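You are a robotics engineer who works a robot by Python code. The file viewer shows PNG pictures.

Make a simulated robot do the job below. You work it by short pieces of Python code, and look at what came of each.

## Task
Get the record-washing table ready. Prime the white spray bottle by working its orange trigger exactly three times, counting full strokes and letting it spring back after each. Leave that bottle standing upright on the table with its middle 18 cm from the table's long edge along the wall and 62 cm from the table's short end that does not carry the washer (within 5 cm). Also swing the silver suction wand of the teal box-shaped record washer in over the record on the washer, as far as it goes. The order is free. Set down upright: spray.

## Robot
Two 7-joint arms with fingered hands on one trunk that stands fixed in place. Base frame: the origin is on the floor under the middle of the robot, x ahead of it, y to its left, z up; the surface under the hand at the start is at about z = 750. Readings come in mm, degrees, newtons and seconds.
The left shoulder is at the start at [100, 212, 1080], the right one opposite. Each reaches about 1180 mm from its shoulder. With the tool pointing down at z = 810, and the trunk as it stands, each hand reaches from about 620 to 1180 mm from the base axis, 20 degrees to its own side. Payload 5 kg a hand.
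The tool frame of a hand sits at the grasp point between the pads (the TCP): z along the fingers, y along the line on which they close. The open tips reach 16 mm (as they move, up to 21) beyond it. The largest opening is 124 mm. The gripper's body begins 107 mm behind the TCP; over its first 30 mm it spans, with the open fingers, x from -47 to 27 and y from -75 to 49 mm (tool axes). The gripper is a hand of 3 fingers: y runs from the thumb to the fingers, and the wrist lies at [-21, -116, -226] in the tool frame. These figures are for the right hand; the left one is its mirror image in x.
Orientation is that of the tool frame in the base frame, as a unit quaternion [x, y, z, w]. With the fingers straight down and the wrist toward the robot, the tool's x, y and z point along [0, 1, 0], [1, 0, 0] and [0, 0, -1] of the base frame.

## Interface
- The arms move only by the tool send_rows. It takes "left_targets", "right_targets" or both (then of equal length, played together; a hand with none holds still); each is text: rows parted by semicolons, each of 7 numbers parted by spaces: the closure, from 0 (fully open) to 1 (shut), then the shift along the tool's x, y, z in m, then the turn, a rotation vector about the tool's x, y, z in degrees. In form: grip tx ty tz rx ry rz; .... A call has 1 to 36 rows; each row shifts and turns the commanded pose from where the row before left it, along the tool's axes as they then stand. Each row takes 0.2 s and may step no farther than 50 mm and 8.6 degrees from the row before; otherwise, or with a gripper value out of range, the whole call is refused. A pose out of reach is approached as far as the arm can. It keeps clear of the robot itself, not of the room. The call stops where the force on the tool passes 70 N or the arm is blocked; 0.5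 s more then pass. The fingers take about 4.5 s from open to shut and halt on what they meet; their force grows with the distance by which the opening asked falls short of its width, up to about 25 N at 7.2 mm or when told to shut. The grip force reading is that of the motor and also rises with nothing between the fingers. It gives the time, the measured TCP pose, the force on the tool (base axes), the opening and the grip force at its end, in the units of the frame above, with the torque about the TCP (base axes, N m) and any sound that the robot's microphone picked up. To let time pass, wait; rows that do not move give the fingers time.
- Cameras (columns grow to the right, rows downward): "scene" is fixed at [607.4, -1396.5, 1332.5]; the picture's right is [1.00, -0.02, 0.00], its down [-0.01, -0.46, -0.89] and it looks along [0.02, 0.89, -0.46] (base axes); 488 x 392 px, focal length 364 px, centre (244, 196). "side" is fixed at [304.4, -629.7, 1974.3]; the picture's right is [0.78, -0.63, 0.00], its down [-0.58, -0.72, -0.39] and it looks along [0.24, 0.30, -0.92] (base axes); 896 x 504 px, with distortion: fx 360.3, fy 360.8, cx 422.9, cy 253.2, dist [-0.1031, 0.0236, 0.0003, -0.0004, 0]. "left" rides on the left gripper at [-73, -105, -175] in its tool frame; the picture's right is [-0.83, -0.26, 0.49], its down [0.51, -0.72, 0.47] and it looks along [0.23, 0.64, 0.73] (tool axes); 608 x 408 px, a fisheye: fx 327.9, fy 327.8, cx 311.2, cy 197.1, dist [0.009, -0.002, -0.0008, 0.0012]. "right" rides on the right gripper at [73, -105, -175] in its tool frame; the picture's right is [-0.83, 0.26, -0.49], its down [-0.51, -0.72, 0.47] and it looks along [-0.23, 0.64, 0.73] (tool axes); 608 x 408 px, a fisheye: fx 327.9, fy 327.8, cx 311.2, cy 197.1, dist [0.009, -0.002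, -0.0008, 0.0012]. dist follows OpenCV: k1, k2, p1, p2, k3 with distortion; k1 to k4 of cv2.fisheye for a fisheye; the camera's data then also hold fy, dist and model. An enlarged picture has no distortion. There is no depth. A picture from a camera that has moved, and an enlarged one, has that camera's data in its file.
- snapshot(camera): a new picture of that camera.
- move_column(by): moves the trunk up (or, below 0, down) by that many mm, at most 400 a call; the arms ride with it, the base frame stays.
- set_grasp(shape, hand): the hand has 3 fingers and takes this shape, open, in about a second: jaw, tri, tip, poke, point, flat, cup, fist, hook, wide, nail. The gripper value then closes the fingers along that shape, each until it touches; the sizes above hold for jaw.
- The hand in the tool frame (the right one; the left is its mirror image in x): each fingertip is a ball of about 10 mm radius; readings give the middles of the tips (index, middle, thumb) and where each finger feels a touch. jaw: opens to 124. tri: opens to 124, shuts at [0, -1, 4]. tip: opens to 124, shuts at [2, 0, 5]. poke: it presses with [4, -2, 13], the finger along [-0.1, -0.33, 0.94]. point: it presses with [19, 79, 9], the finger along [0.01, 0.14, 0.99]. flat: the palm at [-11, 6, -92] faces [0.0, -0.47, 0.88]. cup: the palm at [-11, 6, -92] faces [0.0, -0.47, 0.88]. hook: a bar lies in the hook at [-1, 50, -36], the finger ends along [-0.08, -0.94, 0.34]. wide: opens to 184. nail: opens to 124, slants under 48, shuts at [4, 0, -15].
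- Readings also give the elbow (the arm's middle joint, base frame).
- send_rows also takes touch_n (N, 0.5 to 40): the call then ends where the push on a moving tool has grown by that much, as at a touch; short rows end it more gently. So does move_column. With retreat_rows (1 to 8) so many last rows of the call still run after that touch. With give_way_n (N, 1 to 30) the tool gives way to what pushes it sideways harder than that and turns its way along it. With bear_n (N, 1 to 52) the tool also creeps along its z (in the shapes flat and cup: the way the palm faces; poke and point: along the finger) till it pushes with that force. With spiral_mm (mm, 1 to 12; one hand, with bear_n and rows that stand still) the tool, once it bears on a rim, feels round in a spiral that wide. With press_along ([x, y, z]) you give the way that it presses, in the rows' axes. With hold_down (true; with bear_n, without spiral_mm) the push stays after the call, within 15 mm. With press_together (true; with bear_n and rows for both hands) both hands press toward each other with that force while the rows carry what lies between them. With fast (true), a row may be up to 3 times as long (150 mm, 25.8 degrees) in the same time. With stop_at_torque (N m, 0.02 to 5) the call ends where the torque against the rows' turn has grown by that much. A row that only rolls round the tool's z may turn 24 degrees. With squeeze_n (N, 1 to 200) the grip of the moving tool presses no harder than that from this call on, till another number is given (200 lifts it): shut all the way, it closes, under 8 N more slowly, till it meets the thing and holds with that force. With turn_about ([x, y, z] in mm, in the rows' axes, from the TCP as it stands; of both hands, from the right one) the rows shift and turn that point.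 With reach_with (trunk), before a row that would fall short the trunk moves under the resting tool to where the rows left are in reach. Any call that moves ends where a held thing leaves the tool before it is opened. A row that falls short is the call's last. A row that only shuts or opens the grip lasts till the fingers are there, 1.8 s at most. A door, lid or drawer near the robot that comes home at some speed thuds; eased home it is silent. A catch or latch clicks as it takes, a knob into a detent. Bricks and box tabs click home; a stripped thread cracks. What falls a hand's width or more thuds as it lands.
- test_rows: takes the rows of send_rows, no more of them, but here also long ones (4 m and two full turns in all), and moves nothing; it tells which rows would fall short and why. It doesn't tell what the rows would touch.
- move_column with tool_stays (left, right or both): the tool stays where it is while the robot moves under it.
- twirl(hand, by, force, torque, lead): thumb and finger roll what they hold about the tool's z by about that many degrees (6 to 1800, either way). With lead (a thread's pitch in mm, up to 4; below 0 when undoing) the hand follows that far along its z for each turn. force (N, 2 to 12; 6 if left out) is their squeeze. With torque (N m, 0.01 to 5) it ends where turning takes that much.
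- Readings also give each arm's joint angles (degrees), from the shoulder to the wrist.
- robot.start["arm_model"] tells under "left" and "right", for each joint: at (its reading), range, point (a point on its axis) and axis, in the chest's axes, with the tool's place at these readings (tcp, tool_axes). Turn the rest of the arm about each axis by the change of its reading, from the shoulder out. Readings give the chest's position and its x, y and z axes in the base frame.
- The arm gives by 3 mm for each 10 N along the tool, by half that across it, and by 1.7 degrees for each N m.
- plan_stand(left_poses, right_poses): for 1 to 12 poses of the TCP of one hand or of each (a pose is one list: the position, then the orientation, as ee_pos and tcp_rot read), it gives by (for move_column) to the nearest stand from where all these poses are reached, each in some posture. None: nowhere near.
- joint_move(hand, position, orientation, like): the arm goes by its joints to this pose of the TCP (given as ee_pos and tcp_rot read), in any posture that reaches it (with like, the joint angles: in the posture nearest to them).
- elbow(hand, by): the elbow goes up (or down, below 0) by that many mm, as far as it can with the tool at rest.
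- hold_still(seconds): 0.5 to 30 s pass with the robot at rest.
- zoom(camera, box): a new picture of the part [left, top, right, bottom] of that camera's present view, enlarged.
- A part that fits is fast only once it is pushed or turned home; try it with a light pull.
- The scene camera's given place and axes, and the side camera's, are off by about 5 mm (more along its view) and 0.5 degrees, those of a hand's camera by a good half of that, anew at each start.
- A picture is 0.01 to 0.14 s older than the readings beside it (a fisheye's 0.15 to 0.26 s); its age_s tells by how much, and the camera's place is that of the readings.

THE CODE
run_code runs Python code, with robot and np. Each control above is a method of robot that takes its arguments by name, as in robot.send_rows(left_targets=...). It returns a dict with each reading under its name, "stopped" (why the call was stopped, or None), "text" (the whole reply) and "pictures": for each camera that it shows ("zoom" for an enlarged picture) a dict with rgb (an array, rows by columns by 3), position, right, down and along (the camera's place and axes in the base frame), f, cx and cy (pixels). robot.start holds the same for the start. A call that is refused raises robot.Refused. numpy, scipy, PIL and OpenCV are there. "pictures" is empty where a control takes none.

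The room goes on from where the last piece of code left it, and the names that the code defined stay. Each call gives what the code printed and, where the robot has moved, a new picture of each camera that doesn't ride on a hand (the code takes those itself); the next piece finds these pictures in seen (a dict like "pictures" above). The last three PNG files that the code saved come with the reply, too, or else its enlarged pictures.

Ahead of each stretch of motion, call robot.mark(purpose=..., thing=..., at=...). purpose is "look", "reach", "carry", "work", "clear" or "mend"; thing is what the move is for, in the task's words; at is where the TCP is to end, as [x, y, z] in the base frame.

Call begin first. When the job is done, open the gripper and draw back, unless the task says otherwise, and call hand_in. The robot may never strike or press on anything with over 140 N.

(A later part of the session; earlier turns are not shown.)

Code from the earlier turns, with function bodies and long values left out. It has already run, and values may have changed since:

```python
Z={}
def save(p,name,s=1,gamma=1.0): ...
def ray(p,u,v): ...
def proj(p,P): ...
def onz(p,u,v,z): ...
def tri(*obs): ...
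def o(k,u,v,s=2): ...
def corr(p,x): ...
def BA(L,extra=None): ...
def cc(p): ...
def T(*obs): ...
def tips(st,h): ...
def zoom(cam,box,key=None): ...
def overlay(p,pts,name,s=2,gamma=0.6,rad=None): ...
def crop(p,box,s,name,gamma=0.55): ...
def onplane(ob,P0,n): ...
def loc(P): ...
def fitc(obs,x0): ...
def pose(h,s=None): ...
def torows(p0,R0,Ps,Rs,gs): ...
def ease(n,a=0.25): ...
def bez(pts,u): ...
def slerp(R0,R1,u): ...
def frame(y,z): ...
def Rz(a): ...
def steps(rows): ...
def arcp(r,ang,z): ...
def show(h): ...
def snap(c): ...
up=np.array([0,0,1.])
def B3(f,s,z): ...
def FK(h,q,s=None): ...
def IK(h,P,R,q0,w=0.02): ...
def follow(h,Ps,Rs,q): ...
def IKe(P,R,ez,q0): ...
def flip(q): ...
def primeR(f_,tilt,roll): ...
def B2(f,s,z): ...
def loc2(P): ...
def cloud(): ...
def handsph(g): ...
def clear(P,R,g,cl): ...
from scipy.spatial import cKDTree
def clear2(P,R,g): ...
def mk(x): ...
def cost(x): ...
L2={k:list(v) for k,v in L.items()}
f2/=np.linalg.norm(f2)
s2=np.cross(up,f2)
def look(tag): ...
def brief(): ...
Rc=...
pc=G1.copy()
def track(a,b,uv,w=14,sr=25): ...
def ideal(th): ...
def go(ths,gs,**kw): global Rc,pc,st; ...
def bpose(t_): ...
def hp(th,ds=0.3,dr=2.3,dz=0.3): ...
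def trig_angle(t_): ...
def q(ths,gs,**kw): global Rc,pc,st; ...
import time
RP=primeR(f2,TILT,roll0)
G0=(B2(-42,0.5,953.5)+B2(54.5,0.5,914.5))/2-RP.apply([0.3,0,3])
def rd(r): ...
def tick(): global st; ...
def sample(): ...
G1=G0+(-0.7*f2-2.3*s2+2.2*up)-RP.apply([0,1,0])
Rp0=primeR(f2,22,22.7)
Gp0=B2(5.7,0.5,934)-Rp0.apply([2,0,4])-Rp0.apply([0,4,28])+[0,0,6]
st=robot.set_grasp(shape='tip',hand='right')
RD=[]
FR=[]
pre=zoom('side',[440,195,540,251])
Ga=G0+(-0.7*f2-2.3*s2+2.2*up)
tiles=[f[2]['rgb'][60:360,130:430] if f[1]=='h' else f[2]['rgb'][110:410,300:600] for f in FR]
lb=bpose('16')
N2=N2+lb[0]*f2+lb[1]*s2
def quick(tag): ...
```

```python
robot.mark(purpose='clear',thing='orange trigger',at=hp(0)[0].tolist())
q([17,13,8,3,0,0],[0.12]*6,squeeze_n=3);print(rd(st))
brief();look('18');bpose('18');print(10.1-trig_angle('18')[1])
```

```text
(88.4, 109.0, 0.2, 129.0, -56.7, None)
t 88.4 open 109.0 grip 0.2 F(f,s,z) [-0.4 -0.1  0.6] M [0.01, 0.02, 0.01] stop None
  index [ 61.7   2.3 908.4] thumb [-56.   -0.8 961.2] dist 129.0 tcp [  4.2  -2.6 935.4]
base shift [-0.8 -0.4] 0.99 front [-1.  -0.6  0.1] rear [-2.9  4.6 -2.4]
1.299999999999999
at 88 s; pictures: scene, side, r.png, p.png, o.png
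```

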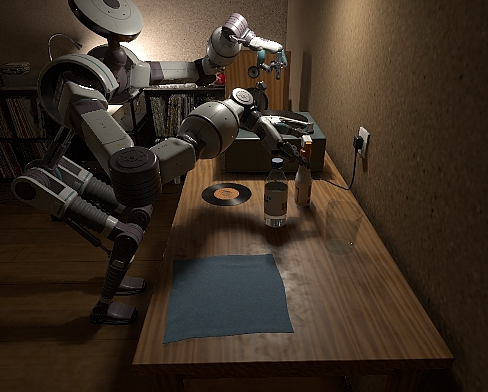

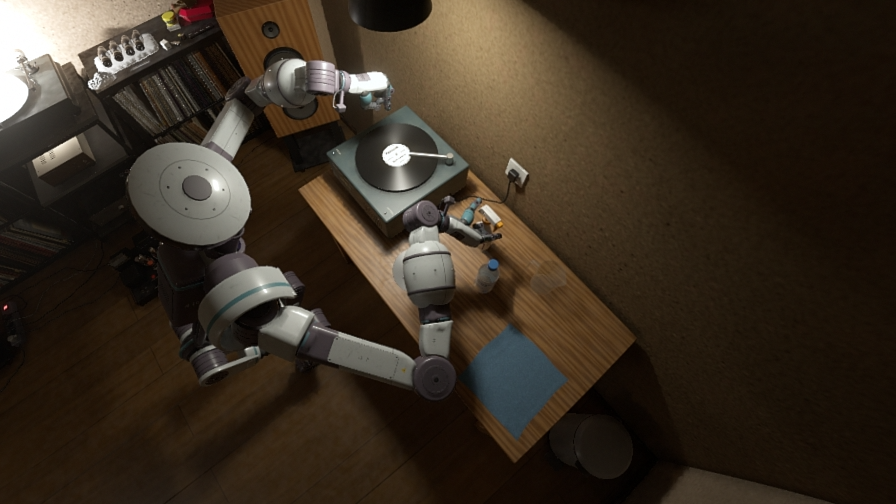

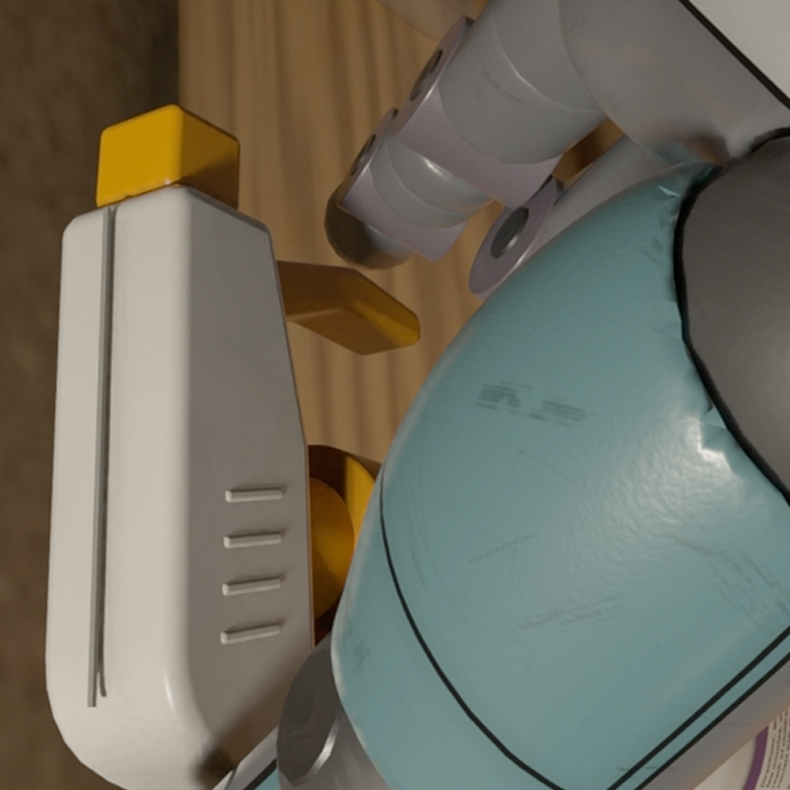

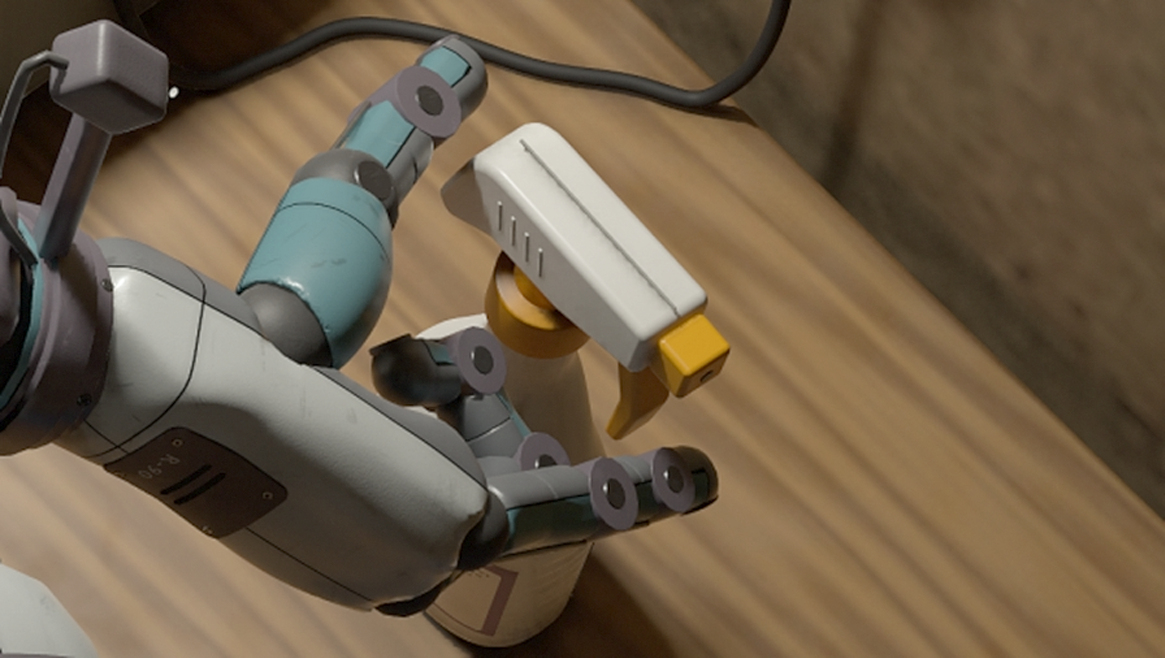

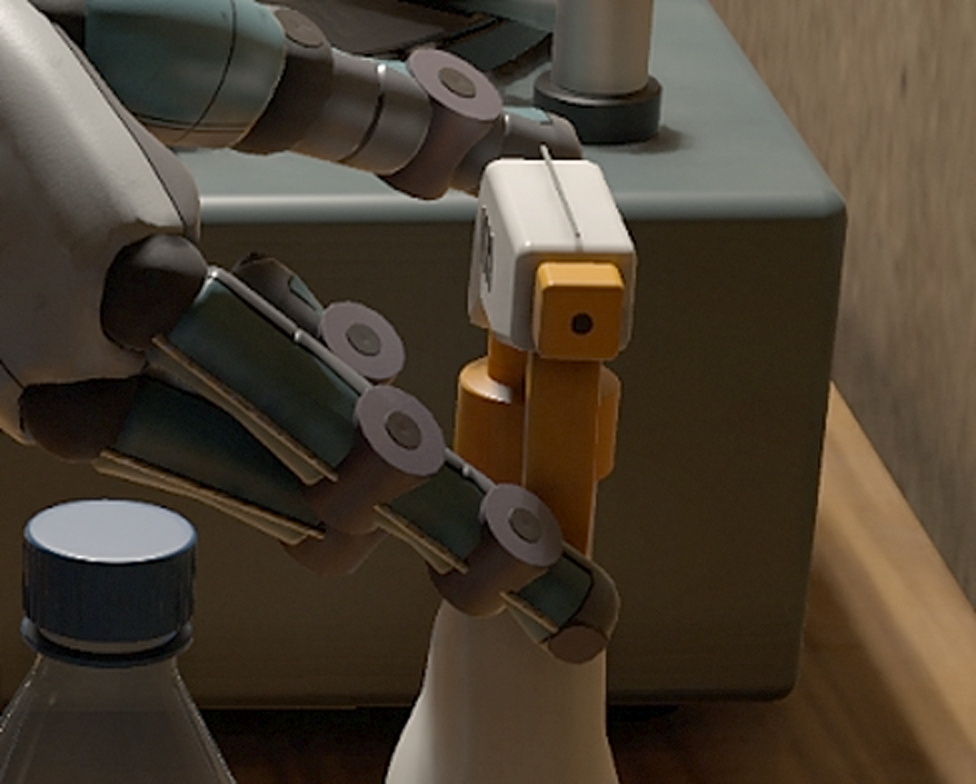

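```python
trees=[cKDTree(c) for c in cloud()]
goal=np.array([715,-325,1075.]);Re=primeR(Rz(8).apply(f2),38,24)
n=12;u=ease(n,0.35)
Ps=bez([pc,pc-Rc.apply([0,0,55]),pc-Rc.apply([0,15,85])+[0,0,30],goal],u);Rs=slerp(Rc,Re,(u-0.15)/0.85);gs=np.interp(np.arange(n),[0,7],[0.09,0])
cs=np.array([clear2(P,R,0.1) for P,R in zip(Ps,Rs)]);cw=min(clear2(P,R,0)[1] for P,R in zip(Ps,Rs));print(cs.T,cw)
rows=torows(pc,Rc,Ps,Rs,gs);t=robot.test_rows(right_targets=rows)['text'];print(t)
if t.startswith('every') and cs[:,0].min()>6 and cw>22:
    robot.mark(purpose='clear',thing='white spray bottle',at=goal.tolist())
    st=robot.send_rows(right_targets=rows);pc,Rc=goal,Re;show('right')
    print('trigger angle',quick('19'));lb=bpose('19');Nf=N2+lb[0]*f2+lb[1]*s2
    e1=onz(cc(Z['k']),450/2,876/2,752);e2=T(*L2['t2'])[0];t1=T(*L2['t1'])[0]
    print('bottle',Nf,'edge pts',e1,e2,'from wall edge',np.interp(Nf[1],[e2[1],e1[1]],[e2[0],e1[0]])-Nf[0],'from end',Nf[1]-np.interp(Nf[0],[t1[0],e2[0]],[t1[1],e2[1]]))
    save(zoom('scene',[190,95,390,256]),'o',2,0.65);save(zoom('side',[310,95,590,310]),'p',1.5,0.65)
```

```text
[[  6.4   9.5  18.9  23.2  30.2  39.7  49.8  62.8  77.3  89.   97.3 101.6]
 [ 35.   31.7  28.3  27.8  26.6  33.8  45.3  58.3  71.6  82.   89.5  93.6]] 23.091697431261615
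every row is in reach
right fingertips at the last pose, as now bent (base frame): [[723.0, -382.0, 1045.0], [663.0, -335.0, 1098.0], [715.0, -265.0, 1098.0]]
t 91.1 stopped None
   right_ee_pos: [717.6, -324.9, 1073.4]
   right_tcp_rot: [0.88, -0.067, 0.427, -0.197]
   right_force: [-0.3, 0.5, 0.0]
   right_moment: [0.03, -0.01, 0.0]
   right_opening: 112.6
   right_grip_force: 0.2
   right_shape: tip
   right_fingertips: [[0.1, 65.8, 4.4], [-12.9, -4.0, -56.7], [0.2, -73.1, 1.9]]
   right_joint angles: [111.3, 64.2, -49.9, 130.2, -127.1, 108.1, -17.6]
   right_elbow: [330.4, -627.9, 1042.5]
   right joints allow a turn about the tool's z of: [210.0, -70.0]
   trunk travel left (down, up): [-270.0, 293.0]
   chest position: [83.7, 0.1, 1091.7]
   tips [[724.4, -383.8, 1044.4], [665.2, -334.0, 1097.3], [715.5, -257.6, 1102.0]]
trigger angle 0.1
base shift [-0.8 -0.4] 0.98 front [-1.  -0.6  0.1] rear [-1.1 -1.1 -0.1]
bottle [ 823.1 -326.9    0. ] edge pts [1007.  -185.7  752. ] [1004.4 -946.6  752.3] from wall edge 183.34411179066808 from end 619.414390440603
at 92 s; pictures: scene, side, o.png, p.png
```

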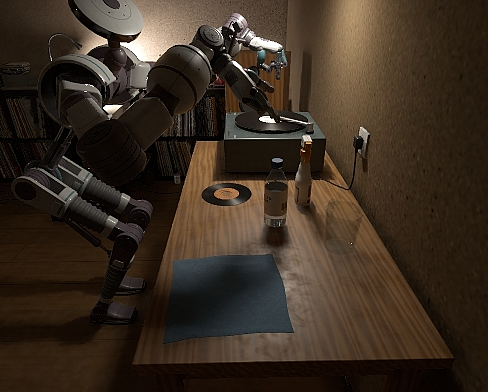

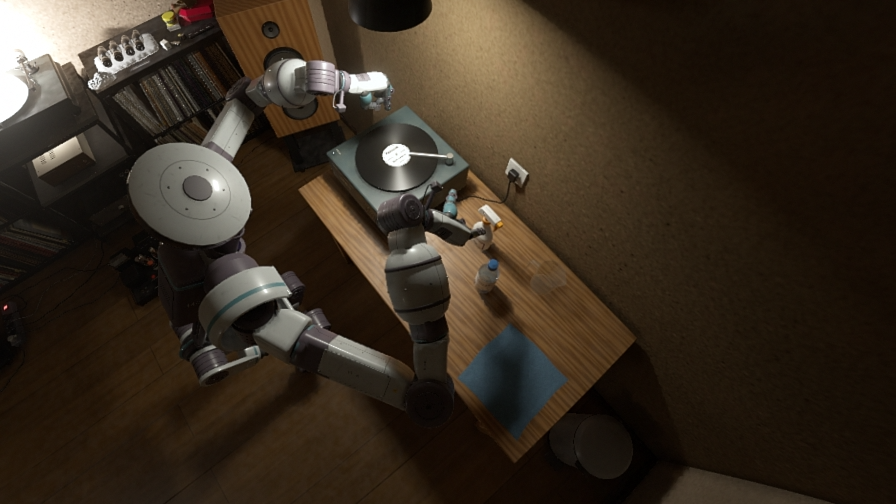

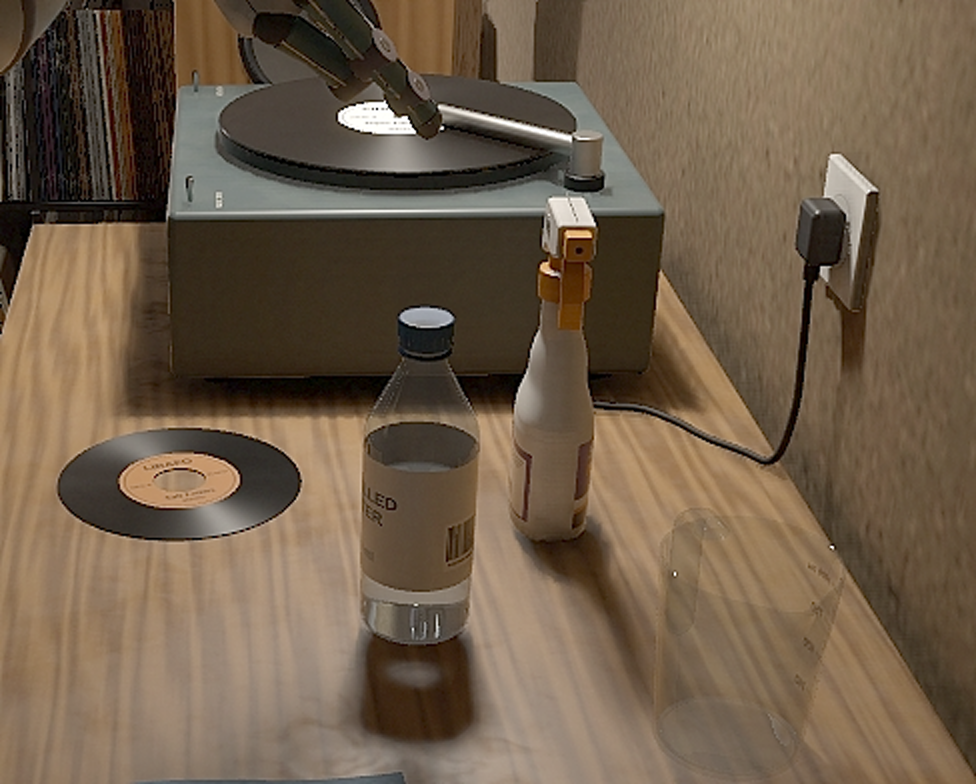

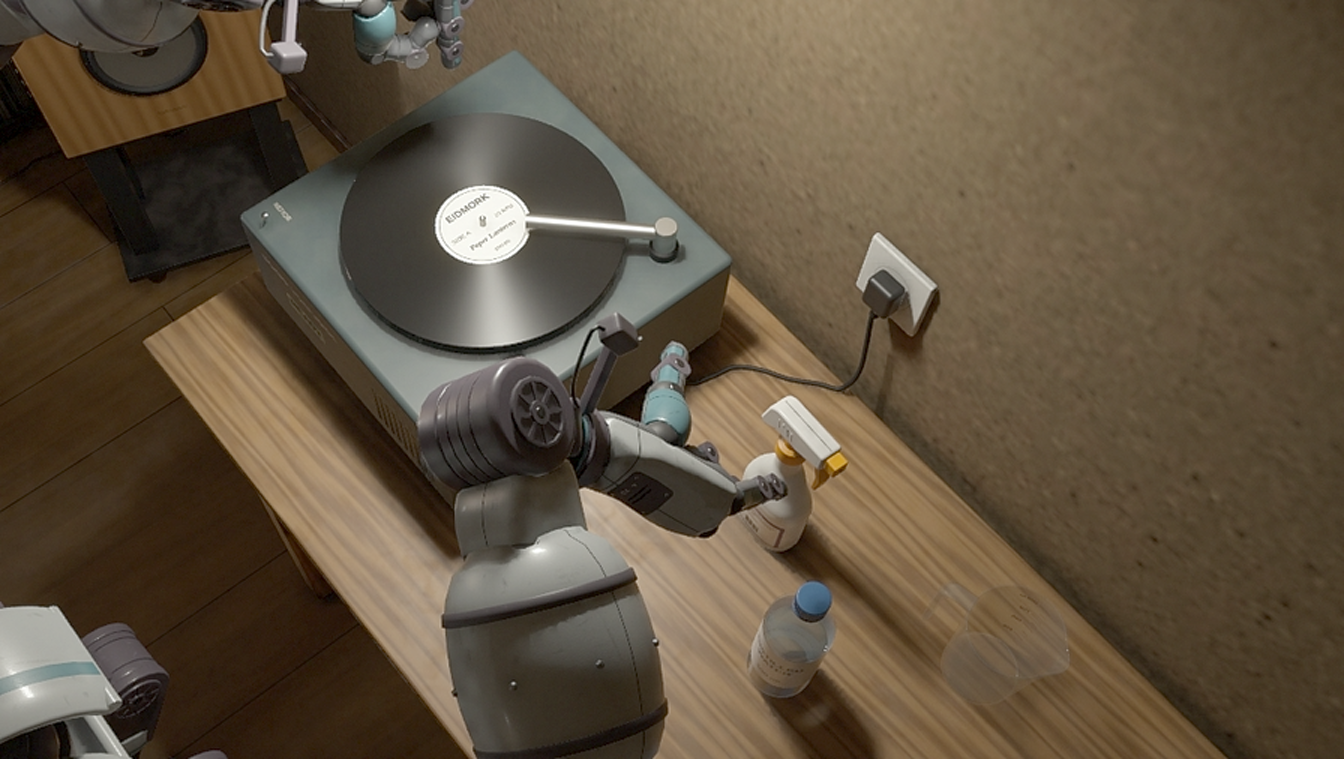

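Request:
hand_in()

```text
Handed in.
```

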